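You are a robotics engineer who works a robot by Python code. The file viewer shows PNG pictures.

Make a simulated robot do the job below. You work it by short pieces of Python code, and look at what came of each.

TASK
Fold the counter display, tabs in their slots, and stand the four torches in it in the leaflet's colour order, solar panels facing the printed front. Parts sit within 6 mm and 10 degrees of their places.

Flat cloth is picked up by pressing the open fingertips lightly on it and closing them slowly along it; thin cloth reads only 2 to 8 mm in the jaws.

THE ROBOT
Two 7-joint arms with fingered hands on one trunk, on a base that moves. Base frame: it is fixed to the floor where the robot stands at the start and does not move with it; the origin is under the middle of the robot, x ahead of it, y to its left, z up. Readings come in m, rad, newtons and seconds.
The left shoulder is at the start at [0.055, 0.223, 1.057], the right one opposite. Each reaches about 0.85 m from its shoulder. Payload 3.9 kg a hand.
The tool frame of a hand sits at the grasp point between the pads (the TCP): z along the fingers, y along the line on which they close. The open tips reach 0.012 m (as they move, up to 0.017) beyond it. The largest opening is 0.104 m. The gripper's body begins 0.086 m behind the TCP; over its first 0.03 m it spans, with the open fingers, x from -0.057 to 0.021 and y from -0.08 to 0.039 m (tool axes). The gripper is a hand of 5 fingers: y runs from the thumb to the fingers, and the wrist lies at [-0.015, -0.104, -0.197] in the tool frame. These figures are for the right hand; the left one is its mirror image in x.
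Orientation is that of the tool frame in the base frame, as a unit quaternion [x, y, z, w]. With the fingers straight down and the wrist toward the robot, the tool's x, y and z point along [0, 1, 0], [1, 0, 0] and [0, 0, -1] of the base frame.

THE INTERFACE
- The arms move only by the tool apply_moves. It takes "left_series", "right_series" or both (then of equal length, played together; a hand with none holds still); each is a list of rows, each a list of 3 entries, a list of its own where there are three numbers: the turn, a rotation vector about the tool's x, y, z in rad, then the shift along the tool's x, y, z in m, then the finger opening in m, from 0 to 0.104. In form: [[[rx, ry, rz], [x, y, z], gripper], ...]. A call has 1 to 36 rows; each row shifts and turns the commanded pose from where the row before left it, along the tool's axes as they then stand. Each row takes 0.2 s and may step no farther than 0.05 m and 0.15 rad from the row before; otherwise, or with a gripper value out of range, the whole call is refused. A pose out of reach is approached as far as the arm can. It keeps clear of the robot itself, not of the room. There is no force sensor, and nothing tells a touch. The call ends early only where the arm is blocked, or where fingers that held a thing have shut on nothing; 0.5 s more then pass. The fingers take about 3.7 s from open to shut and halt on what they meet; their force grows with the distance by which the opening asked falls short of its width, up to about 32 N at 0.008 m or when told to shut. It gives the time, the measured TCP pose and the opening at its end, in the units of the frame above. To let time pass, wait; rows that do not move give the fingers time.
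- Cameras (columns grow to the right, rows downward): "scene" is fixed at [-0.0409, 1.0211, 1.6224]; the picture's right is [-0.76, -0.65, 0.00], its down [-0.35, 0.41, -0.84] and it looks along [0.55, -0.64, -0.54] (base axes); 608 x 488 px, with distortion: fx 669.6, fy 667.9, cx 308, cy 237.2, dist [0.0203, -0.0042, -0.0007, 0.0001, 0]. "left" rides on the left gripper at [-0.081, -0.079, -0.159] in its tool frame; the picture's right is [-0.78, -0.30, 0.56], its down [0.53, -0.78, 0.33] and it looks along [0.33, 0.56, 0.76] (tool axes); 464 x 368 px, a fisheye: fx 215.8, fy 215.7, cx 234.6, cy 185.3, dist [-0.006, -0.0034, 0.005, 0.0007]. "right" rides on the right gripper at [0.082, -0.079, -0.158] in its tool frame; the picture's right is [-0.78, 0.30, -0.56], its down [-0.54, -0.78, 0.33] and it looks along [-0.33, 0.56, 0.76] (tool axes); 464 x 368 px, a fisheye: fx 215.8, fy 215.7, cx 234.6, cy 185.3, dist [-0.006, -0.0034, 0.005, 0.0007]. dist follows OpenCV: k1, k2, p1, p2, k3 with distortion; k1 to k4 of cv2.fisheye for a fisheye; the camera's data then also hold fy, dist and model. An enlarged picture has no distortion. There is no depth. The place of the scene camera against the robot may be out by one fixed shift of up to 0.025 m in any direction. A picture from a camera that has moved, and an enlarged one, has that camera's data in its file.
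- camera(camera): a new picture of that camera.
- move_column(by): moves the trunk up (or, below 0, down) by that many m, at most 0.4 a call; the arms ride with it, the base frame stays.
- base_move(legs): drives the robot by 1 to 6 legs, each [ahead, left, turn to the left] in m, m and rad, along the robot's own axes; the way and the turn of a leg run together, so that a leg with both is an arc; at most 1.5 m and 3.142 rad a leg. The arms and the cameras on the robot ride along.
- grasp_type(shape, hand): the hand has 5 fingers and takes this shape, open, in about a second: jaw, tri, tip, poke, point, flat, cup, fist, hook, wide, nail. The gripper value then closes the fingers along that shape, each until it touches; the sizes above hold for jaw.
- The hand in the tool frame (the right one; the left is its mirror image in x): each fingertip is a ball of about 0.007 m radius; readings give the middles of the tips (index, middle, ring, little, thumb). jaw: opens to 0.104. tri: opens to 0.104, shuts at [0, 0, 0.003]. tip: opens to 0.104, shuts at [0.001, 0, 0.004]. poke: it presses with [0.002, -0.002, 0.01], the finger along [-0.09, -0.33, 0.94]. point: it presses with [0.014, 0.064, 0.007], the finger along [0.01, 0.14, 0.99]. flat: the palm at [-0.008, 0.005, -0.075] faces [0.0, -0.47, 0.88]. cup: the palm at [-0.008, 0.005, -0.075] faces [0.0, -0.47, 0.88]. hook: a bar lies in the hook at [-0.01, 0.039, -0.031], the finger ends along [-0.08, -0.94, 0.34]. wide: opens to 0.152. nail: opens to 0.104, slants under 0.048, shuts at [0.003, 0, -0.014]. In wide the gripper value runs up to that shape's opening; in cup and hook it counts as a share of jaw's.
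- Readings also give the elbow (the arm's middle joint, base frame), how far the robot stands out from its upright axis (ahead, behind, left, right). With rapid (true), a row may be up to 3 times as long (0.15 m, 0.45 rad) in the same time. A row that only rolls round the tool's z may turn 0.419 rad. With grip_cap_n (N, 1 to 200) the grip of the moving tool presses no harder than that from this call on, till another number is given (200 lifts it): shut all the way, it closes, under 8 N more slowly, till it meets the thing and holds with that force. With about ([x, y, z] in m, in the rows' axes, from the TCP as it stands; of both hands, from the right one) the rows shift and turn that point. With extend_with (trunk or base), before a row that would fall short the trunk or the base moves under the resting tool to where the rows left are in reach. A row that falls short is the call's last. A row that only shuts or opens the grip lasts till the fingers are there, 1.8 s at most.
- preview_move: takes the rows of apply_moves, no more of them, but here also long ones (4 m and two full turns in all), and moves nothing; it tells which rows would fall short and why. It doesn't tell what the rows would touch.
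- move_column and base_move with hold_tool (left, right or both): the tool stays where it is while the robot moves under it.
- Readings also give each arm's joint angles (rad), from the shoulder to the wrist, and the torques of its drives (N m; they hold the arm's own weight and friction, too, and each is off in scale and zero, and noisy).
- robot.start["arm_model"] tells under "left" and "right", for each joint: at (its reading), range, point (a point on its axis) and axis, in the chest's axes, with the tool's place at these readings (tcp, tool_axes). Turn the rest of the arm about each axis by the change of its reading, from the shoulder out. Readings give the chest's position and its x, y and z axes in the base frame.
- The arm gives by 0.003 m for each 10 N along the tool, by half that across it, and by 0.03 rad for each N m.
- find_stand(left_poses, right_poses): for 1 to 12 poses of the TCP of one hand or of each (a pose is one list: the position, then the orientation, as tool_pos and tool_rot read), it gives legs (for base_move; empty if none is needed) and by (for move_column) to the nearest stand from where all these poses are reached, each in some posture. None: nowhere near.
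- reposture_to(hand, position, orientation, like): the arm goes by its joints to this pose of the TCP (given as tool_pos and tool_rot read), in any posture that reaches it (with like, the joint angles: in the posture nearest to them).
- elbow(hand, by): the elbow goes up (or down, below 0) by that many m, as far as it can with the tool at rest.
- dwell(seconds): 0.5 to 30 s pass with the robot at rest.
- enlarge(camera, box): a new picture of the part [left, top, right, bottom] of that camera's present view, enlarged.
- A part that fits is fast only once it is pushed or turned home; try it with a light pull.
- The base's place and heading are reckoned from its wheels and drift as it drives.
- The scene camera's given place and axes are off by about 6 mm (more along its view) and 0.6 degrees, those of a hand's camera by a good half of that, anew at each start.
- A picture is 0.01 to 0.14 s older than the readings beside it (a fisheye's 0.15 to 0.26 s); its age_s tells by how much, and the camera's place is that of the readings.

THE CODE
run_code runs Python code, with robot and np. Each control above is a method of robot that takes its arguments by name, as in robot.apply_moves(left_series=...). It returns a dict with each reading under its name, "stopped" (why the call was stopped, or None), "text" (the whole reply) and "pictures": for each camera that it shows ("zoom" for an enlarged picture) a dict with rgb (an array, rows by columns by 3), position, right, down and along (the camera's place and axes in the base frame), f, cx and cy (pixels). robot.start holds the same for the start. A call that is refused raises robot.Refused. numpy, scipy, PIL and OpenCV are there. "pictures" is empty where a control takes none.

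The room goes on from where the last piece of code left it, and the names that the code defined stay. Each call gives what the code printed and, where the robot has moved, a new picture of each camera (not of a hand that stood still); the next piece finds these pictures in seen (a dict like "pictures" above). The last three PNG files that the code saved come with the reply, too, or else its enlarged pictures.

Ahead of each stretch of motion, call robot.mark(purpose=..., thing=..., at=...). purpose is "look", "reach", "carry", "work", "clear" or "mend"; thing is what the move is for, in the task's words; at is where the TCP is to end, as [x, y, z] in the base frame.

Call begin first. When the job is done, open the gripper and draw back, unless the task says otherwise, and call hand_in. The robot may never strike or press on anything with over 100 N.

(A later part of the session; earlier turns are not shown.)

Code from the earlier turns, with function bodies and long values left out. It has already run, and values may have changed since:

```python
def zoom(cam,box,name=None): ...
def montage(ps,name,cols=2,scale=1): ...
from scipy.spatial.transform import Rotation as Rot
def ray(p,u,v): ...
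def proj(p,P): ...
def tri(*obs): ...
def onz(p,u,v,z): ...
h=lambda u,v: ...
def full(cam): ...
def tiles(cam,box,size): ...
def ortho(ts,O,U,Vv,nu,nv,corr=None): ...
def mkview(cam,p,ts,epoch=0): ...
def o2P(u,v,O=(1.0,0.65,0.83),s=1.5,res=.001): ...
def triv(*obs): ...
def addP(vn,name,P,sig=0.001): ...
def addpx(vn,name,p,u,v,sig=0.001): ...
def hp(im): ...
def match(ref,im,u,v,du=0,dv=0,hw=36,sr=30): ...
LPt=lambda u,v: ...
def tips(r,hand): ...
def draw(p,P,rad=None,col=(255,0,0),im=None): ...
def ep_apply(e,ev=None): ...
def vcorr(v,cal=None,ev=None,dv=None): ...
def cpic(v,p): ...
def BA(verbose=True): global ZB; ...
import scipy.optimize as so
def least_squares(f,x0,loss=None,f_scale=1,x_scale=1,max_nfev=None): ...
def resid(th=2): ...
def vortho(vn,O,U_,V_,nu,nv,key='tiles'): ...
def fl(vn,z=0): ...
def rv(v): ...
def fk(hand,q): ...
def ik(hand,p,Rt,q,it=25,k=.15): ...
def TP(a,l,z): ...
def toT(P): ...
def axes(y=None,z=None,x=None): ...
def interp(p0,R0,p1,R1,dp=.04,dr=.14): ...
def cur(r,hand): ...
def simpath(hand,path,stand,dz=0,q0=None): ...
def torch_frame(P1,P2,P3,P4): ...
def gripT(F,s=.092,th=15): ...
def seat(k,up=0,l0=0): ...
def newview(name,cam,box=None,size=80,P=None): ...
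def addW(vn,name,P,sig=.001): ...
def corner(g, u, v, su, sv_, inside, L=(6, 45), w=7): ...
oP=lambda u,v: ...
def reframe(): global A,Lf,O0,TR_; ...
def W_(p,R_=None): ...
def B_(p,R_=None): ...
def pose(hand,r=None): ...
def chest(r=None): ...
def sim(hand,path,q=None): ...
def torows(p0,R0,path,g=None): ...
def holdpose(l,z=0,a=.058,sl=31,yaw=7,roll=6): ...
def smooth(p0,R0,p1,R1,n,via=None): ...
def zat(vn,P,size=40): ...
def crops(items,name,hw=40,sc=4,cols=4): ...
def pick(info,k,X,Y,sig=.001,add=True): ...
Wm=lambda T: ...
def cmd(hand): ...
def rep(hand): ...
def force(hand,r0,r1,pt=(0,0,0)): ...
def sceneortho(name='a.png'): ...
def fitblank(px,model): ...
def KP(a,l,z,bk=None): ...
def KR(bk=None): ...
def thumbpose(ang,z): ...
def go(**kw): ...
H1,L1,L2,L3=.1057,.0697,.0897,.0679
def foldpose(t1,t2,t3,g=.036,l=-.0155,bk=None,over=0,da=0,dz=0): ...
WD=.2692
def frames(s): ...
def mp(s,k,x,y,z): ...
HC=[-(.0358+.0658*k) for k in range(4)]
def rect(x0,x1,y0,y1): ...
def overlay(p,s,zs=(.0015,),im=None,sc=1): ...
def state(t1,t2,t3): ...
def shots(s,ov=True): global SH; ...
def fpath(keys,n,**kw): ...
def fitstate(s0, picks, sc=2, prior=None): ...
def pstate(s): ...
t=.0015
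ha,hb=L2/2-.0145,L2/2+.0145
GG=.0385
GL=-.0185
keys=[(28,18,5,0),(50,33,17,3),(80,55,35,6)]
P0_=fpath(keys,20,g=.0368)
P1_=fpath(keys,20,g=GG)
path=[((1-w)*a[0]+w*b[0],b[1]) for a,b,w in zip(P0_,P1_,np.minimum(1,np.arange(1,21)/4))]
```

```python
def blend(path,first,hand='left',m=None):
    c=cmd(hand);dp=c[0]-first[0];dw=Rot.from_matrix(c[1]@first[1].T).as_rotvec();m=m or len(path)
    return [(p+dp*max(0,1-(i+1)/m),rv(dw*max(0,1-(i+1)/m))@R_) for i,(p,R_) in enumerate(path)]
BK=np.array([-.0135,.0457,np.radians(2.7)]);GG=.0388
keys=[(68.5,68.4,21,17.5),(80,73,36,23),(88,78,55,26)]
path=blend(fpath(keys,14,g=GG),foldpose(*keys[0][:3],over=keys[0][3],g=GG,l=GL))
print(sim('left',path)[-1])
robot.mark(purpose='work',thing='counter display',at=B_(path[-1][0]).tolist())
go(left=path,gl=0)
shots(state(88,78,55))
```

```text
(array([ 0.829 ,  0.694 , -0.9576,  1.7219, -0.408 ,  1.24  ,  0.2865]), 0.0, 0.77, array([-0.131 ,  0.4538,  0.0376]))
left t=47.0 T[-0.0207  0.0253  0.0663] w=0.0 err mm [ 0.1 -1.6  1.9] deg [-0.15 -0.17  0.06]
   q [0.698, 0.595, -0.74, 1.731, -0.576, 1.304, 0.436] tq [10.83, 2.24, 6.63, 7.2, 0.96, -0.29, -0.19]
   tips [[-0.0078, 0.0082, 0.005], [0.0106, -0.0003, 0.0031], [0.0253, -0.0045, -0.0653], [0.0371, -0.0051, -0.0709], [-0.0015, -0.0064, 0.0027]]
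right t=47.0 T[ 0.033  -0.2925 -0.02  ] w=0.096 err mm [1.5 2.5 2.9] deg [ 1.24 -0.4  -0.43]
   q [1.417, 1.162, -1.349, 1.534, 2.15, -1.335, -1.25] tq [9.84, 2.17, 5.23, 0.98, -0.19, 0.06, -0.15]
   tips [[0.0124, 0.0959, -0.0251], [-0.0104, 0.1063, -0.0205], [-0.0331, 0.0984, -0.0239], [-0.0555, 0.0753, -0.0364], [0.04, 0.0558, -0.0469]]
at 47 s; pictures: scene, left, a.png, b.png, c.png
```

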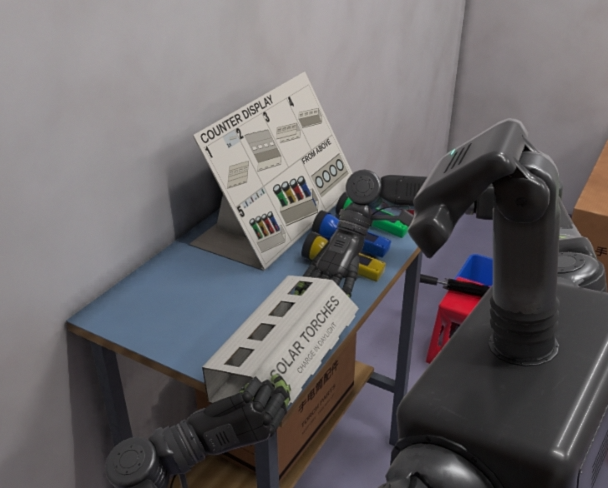

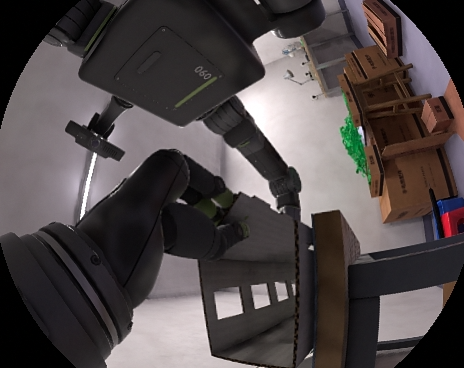

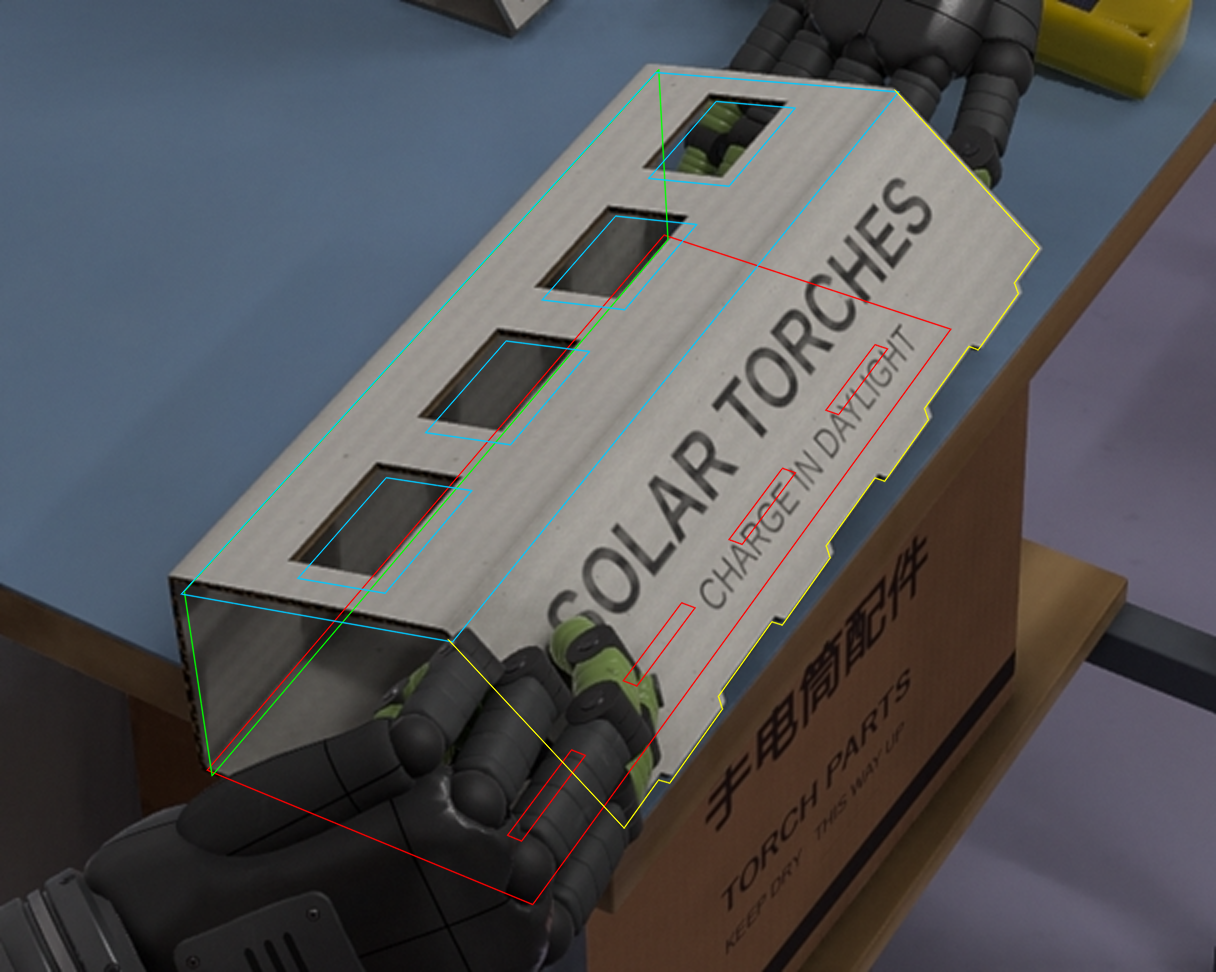

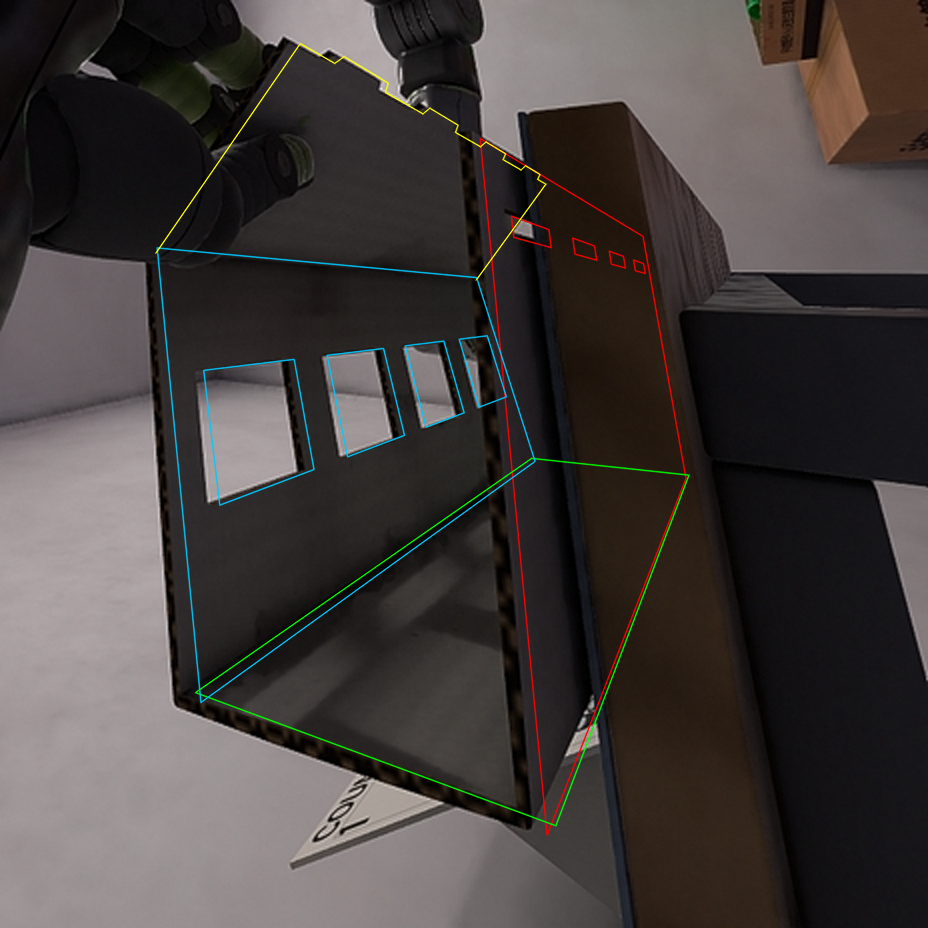

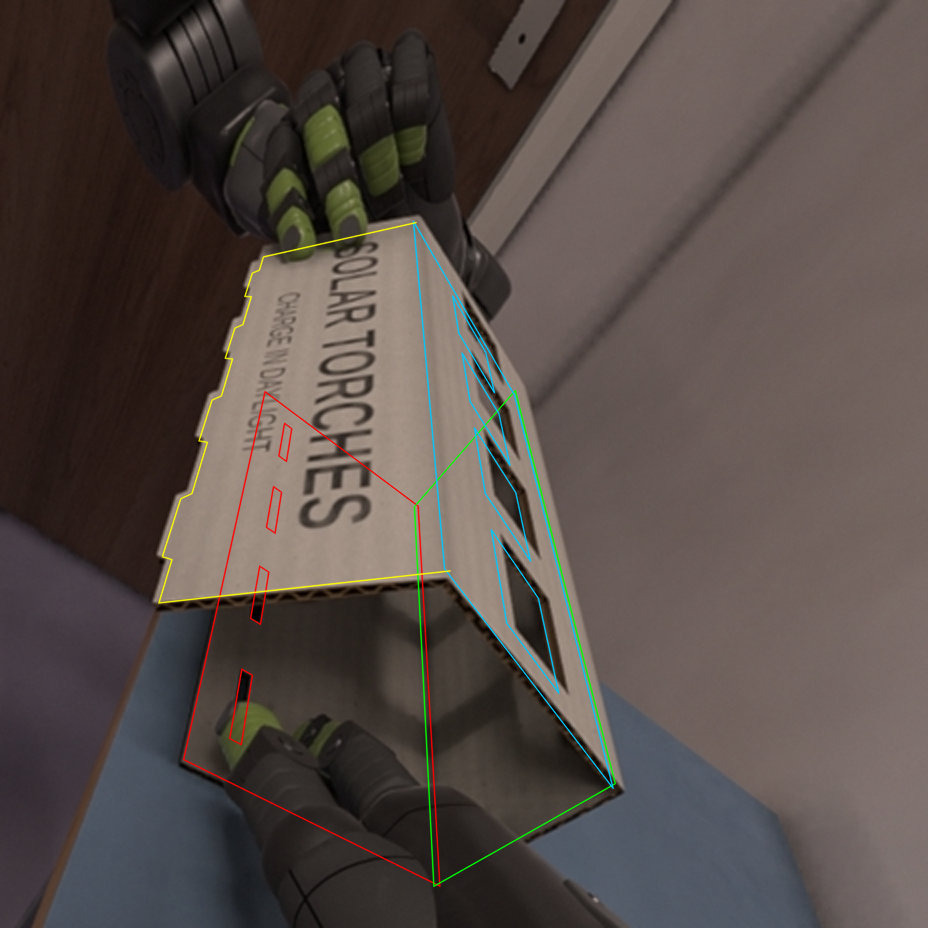

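```python
S3=fitstate(state(88,78,55),[('scene',3,L3,-WD,-t,1043,247),('scene',2,ha,HC[0]+.0224,-t,288,560),('scene',2,hb,HC[0]-.0224,-t,464,478),('scene',2,ha,HC[3]+.0224,-t,642,168),('scene',2,hb,HC[3]-.0224,-t,789,101),
('left',3,L3,0,t,293,44),('left',2,ha,HC[0]-.0224,t,313,468),('left',2,hb,HC[0]-.0224,t,293,362),('left',0,H1,0,0,523,820),('left',0,0,0,-t,470,128),('left',0,.014,HC[0]+.0178,-t,504,210),('left',2,0,0,0,184,699),
('right',0,0,-WD,t,181,759),('right',3,L3,-WD,-t,156,603),('right',3,L3,0,-t,264,247),('right',2,hb,HC[3]+.0224,-t,500,533),('right',2,ha,HC[3]-.0224,-t,568,694),('right',2,0,-WD,0,618,790)])
```

```text
res mm [0.8 1.1 1.  0.4 0.5 0.6 1.6 0.2 1.1 0.7 0.4 0.6 0.5 0.4 1.  0.6 0.4 0.6]
a,l,z mm [-15.1  46.    4.3] yaw,pitch,roll [ 2.91 -0.43  0.92] folds [86.2 81.7 52.9]
 TCP in front panel [ 38.6 -19.4  -0.8] hand turn vs panel (x along,y hinge,z normal) [  0.8 -26.8  -0.8]
at 47 s; pictures: none, as the robot has not moved
```

```python
BK=np.array([-.0148,.046,np.radians(2.9)]);GG=.0387;GL=-.0183
keys=[(87,80,53,27),(89,81,75,28),(90,83,93,29)]
path=blend(fpath(keys,12,g=GG),foldpose(*keys[0][:3],over=keys[0][3],g=GG,l=GL))
print(sim('left',path)[-1],toT(path[-1][0]+path[-1][1]@[-.081,-.079,-.159]),toT(path[-1][0]+path[-1][1]@[-.024,.04,-.05]))
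robot.mark(purpose='work',thing='counter display',at=B_(path[-1][0]).tolist())
go(left=path,gl=0)
s_=state(90,83,93);s_[3]=.003;s_[5]=.011
shots(s_,ov=False)
```

```text
(array([ 1.0956,  0.7926, -1.1644,  1.8001, -0.7281,  1.1433, -0.205 ]), 0.0, 0.71, array([-0.1004,  0.4745,  0.0984])) [0.0977 0.1926 0.0005] [-0.0285  0.077   0.0019]
left t=49.9 T[-0.0008  0.0261  0.0426] w=0.0 err mm [-0.9 -2.3  2.1] deg [ 0.05 -0.07  0.24]
   q [0.813, 0.634, -0.744, 1.81, -1.005, 1.349, 0.003] tq [12.17, 2.29, 7.06, 5.56, 0.88, -0.28, -0.16]
   tips [[-0.0086, 0.0069, 0.0052], [0.0098, 0.0011, 0.0031], [0.0253, -0.0045, -0.0653], [0.0371, -0.0051, -0.0709], [-0.0013, -0.0069, 0.0031]]
right t=49.9 T[ 0.0334 -0.2933 -0.0194] w=0.096 err mm [1.9 1.7 3.5] deg [ 1.14 -0.39 -0.19]
   q [1.417, 1.162, -1.351, 1.536, 2.15, -1.335, -1.25] tq [10.02, 2.09, 5.4, -0.25, -0.52, 0.13, -0.14]
   tips [[0.0124, 0.0959, -0.0251], [-0.0118, 0.1056, -0.019], [-0.0331, 0.0984, -0.0239], [-0.0555, 0.0753, -0.0364], [0.04, 0.0558, -0.0469]]
at 50 s; pictures: scene, left, a.png, b.png, c.png
```

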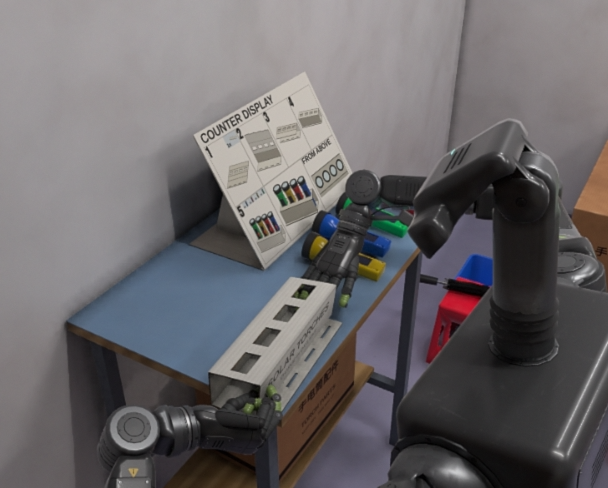

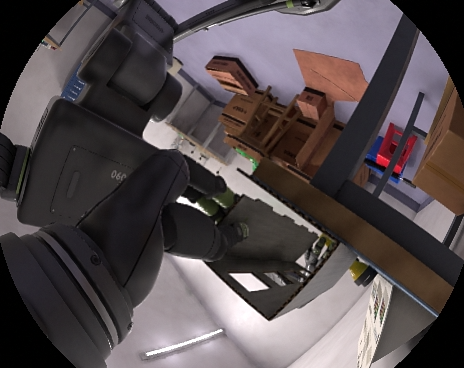

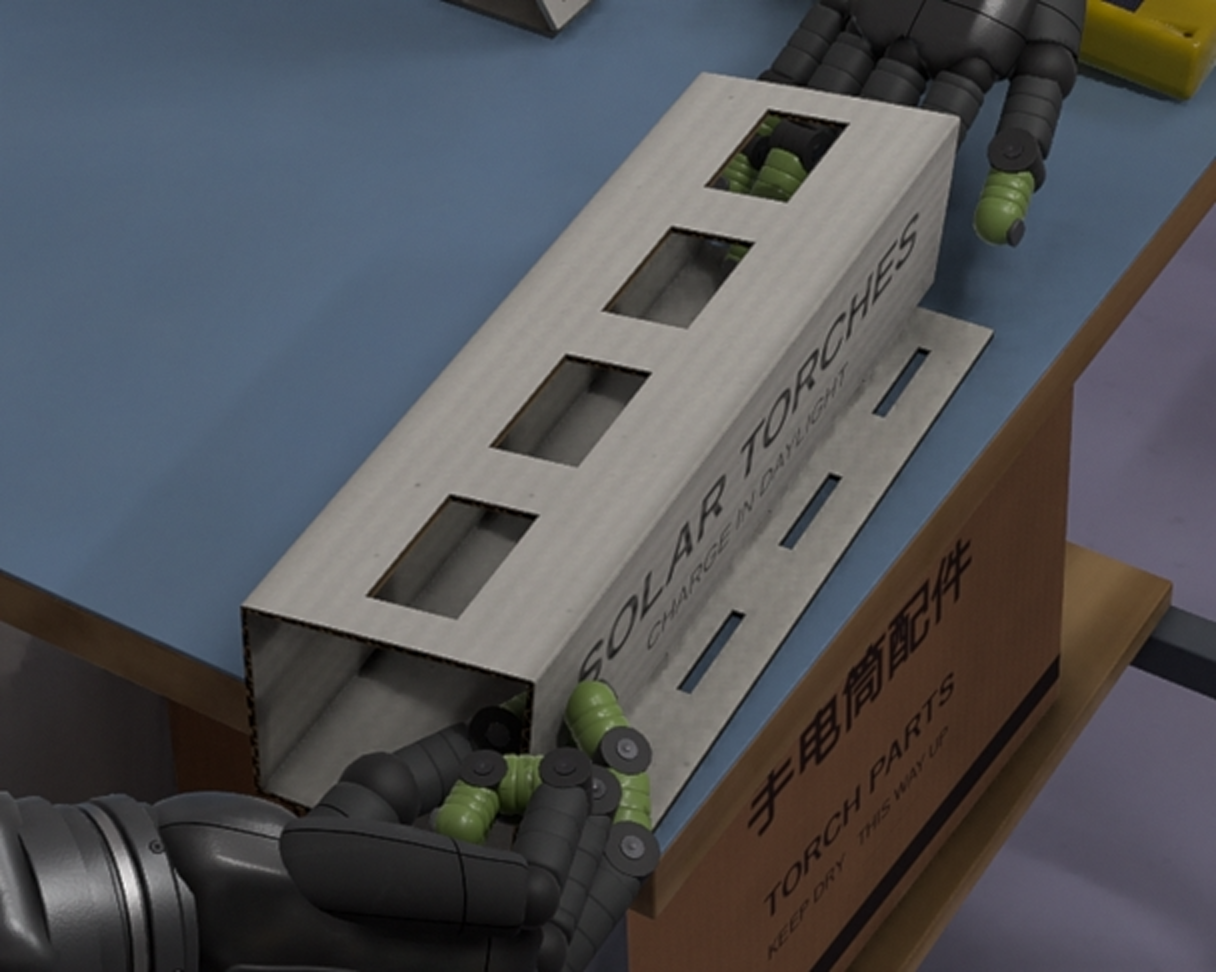

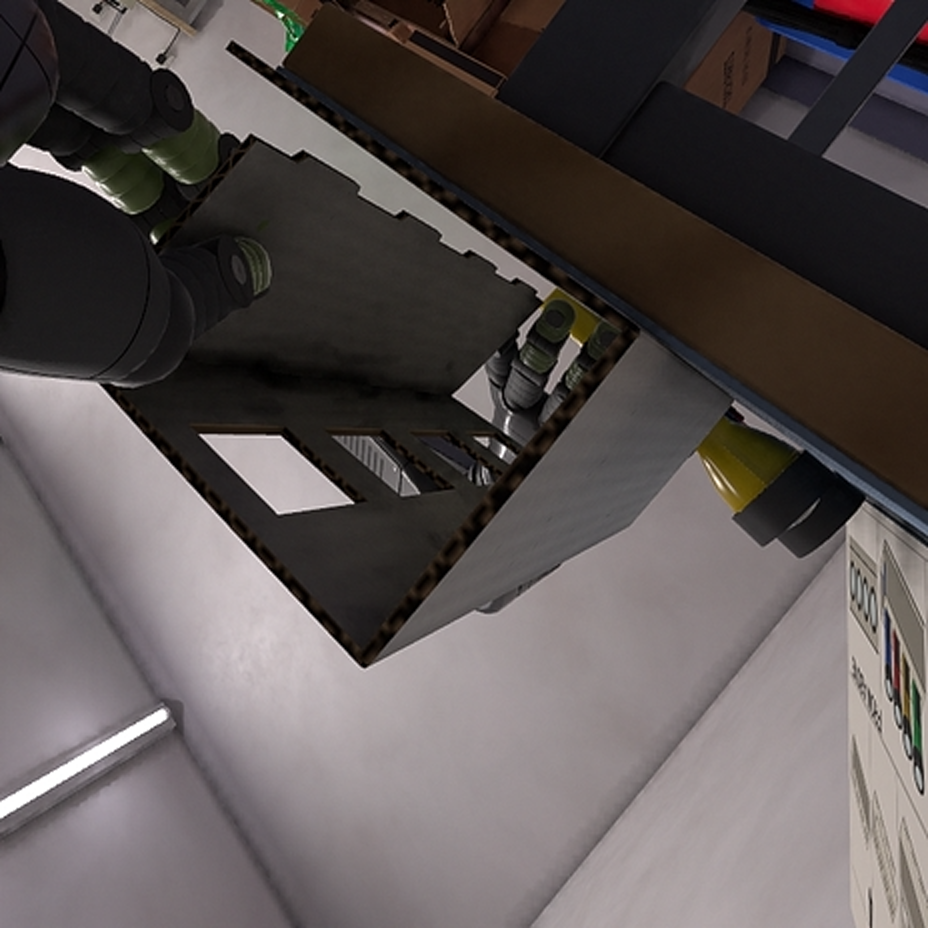

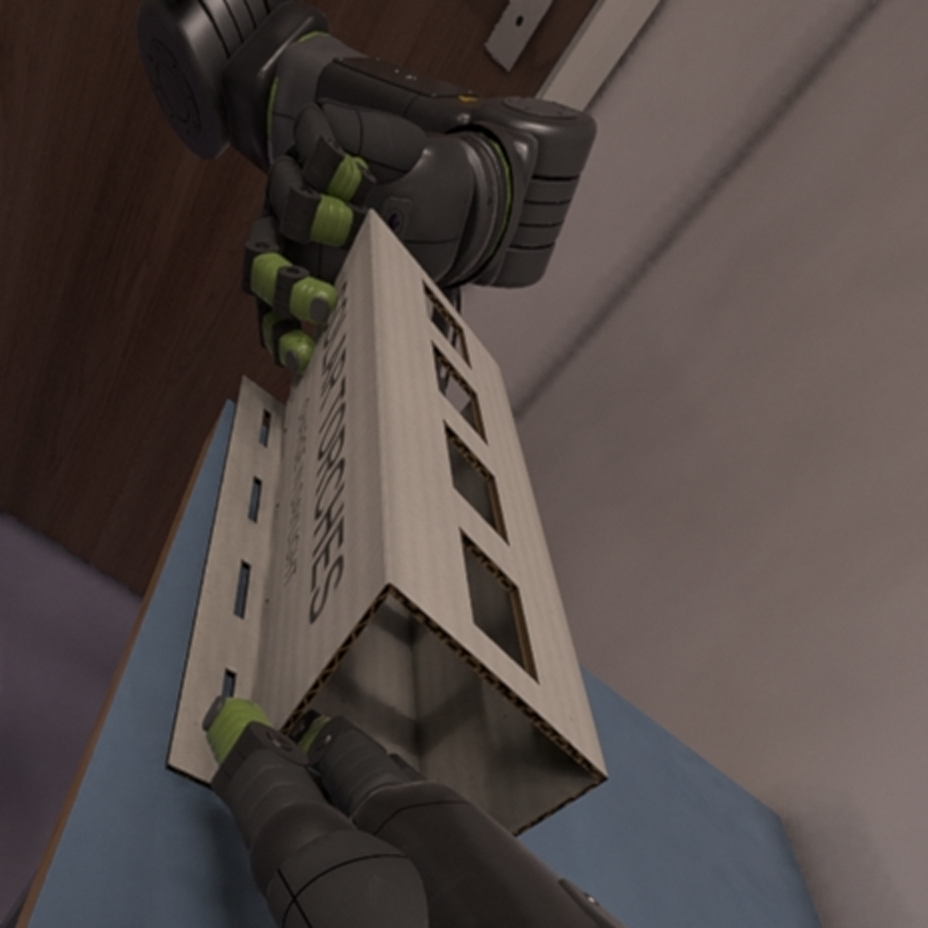

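```python
S4=fitstate(s_,[('scene',0,0,-WD,t,995,330),('scene',2,ha,HC[0]+.0224,-t,366,596),('scene',2,hb,HC[0]-.0224,-t,540,513),('scene',2,ha,HC[3]+.0224,-t,703,187),('scene',2,hb,HC[3]-.0224,-t,850,122),('scene',0,.014,HC[1]+.0178,t,690,693),('scene',3,L3,-WD,-t,934,282),
('left',3,L3,0,t,257,139),('left',3,L3,-WD,t,546,302),('left',0,0,0,0,229,44),('left',2,0,0,0,365,659),('left',0,H1,0,0,633,331),
('right',0,0,-WD,t,167,763),('right',0,0,0,t,245,376),('right',2,hb,HC[3]+.0224,-t,459,526),('right',2,ha,HC[3]-.0224,-t,540,685),('right',2,0,-WD,0,602,778),('right',3,0,-WD,0,389,591)])
def tabs(s):
    o,R_=frames(s)[0];q=(mp(s,3,L3+.003,HC[0],0)-o)@R_
    print(f' tab tip: {1000*(q[0]-.01625):.1f} mm behind slot middle, {1000*(q[2]-.0015):.1f} mm above base top')
tabs(S4)
def close(s,name='a.png',ov=True):
    out=[]
    for cam,P,size in [('scene',mp(s,0,.016,HC[1],0),56),('scene',mp(s,0,.016,HC[3],0),56),('left',mp(s,0,.016,-.01,.004),60),('right',mp(s,0,.016,HC[2],.004),60)]:
        v=newview('n'+cam,cam);p=cpic(v,zat('n'+cam,P,size));SH[cam+str(len(out))]=p
        p['rgb']=np.clip((p['rgb']/255.)**.7*290,0,255).astype(np.uint8)
        out.append(overlay(p,s,zs=((-.0015,.0015) if ov else ()),sc=1.5))
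    montage(out,name)
close(S4,'a.png');close(S4,'b.png',False)
```

```text
res mm [0.8 0.7 1.  0.2 0.5 0.8 0.8 0.4 0.8 0.8 1.2 1.1 0.3 1.8 0.7 0.2 0.6 1.1]
a,l,z mm [-20.   44.4   0.1] yaw,pitch,roll [4.28 0.14 0.29] folds [ 91.1  81.1 103.3]
 TCP in front panel [ 37.8 -19.5  -1.1] hand turn vs panel (x along,y hinge,z normal) [  1.  -19.5  -0.5]
 tab tip: 5.9 mm behind slot middle, 9.8 mm above base top
at 50 s; pictures: a.png, b.png
```

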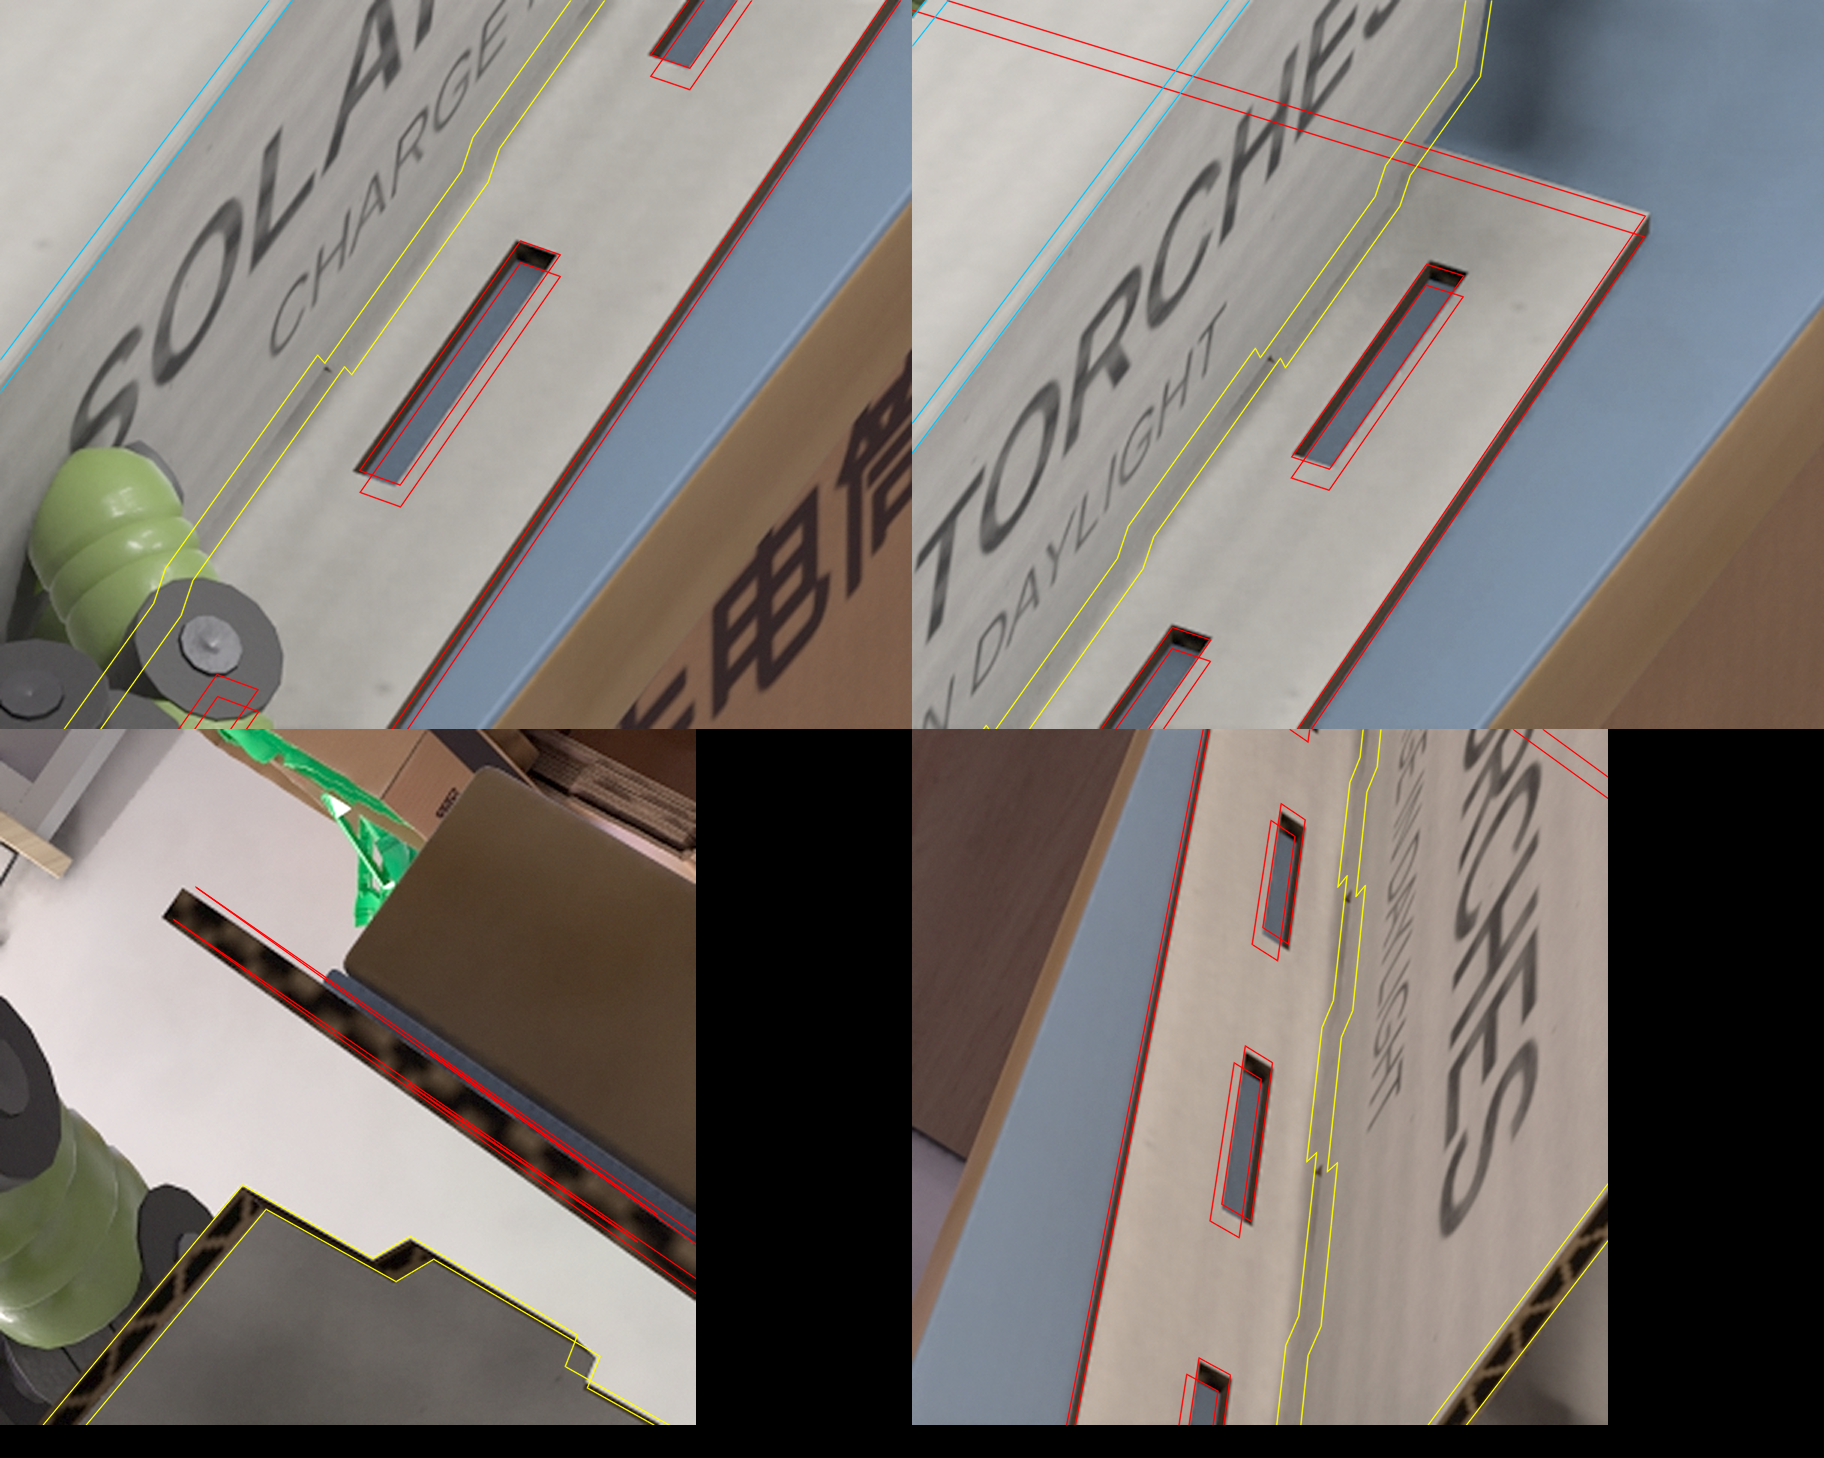

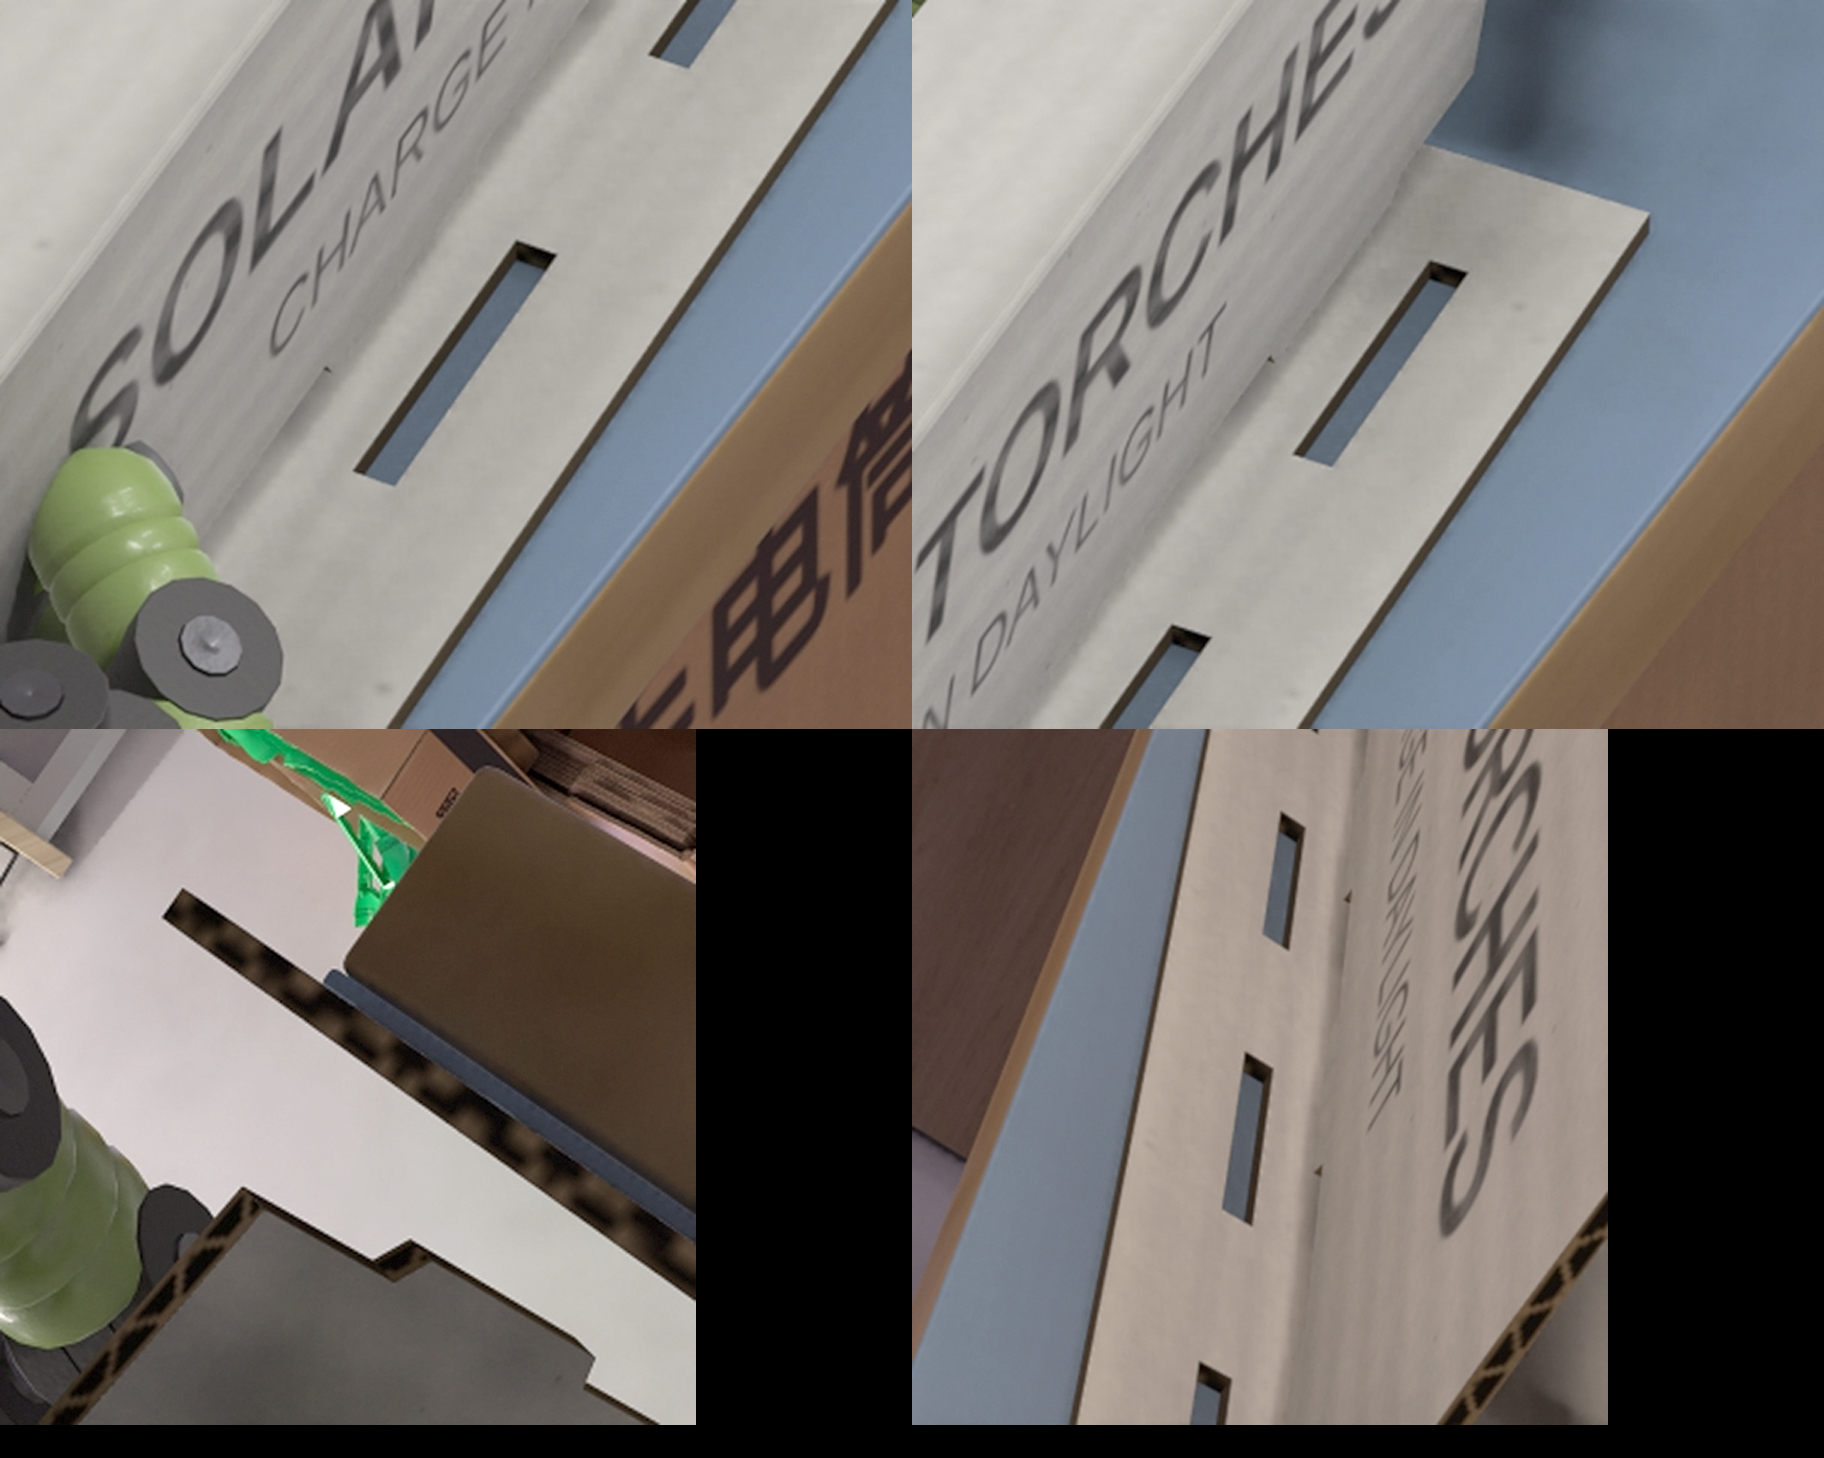

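```python
def handto(s0,s1,dover=0):
    o0,R0=frames(s0)[3];o1,R1=frames(s1)[3];p,R_=cmd('left');Q=R1@R0.T
    return o1+Q@(p-o0),rv(-R1[:,1]*np.radians(dover))@Q@R_
s1=S4.copy();s1[6:]=np.radians([90.3,86.9,93.2]);tabs(s1)
e=handto(S4,s1,-3);print(toT(e[0])-toT(cmd('left')[0]))
robot.mark(purpose='work',thing='tabs',at=B_(e[0]).tolist())
go(left=smooth(*cmd('left'),*e,5),gl=0)
close(s1,'a.png');close(s1,'b.png',False)
```

```text
tab tip: -0.0 mm behind slot middle, 1.7 mm above base top
[-0.0032 -0.0002 -0.0079]
left t=51.6 T[-0.0046  0.0266  0.0345] w=0.0 err mm [-1.5 -1.6  1.9] deg [-0.02  0.04  0.26]
   q [0.784, 0.618, -0.749, 1.768, -0.935, 1.361, 0.044] tq [12.04, 1.91, 6.67, 5.68, 0.81, -0.21, -0.11]
   tips [[-0.0094, 0.0061, 0.0039], [0.0081, 0.0033, 0.0041], [0.0253, -0.0045, -0.0653], [0.0371, -0.0051, -0.0709], [-0.0002, -0.007, 0.0031]]
right t=51.6 T[ 0.0334 -0.2937 -0.0197] w=0.096 err mm [1.9 1.3 3.2] deg [ 1.14 -0.39 -0.19]
   q [1.417, 1.162, -1.351, 1.536, 2.15, -1.335, -1.25] tq [10.28, 2.36, 5.63, 0.6, -0.38, 0.14, -0.13]
   tips [[0.0124, 0.0959, -0.0251], [-0.0117, 0.1056, -0.0198], [-0.0331, 0.0984, -0.0239], [-0.0555, 0.0753, -0.0364], [0.04, 0.0558, -0.0469]]
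at 52 s; pictures: scene, left, a.png, b.png
```

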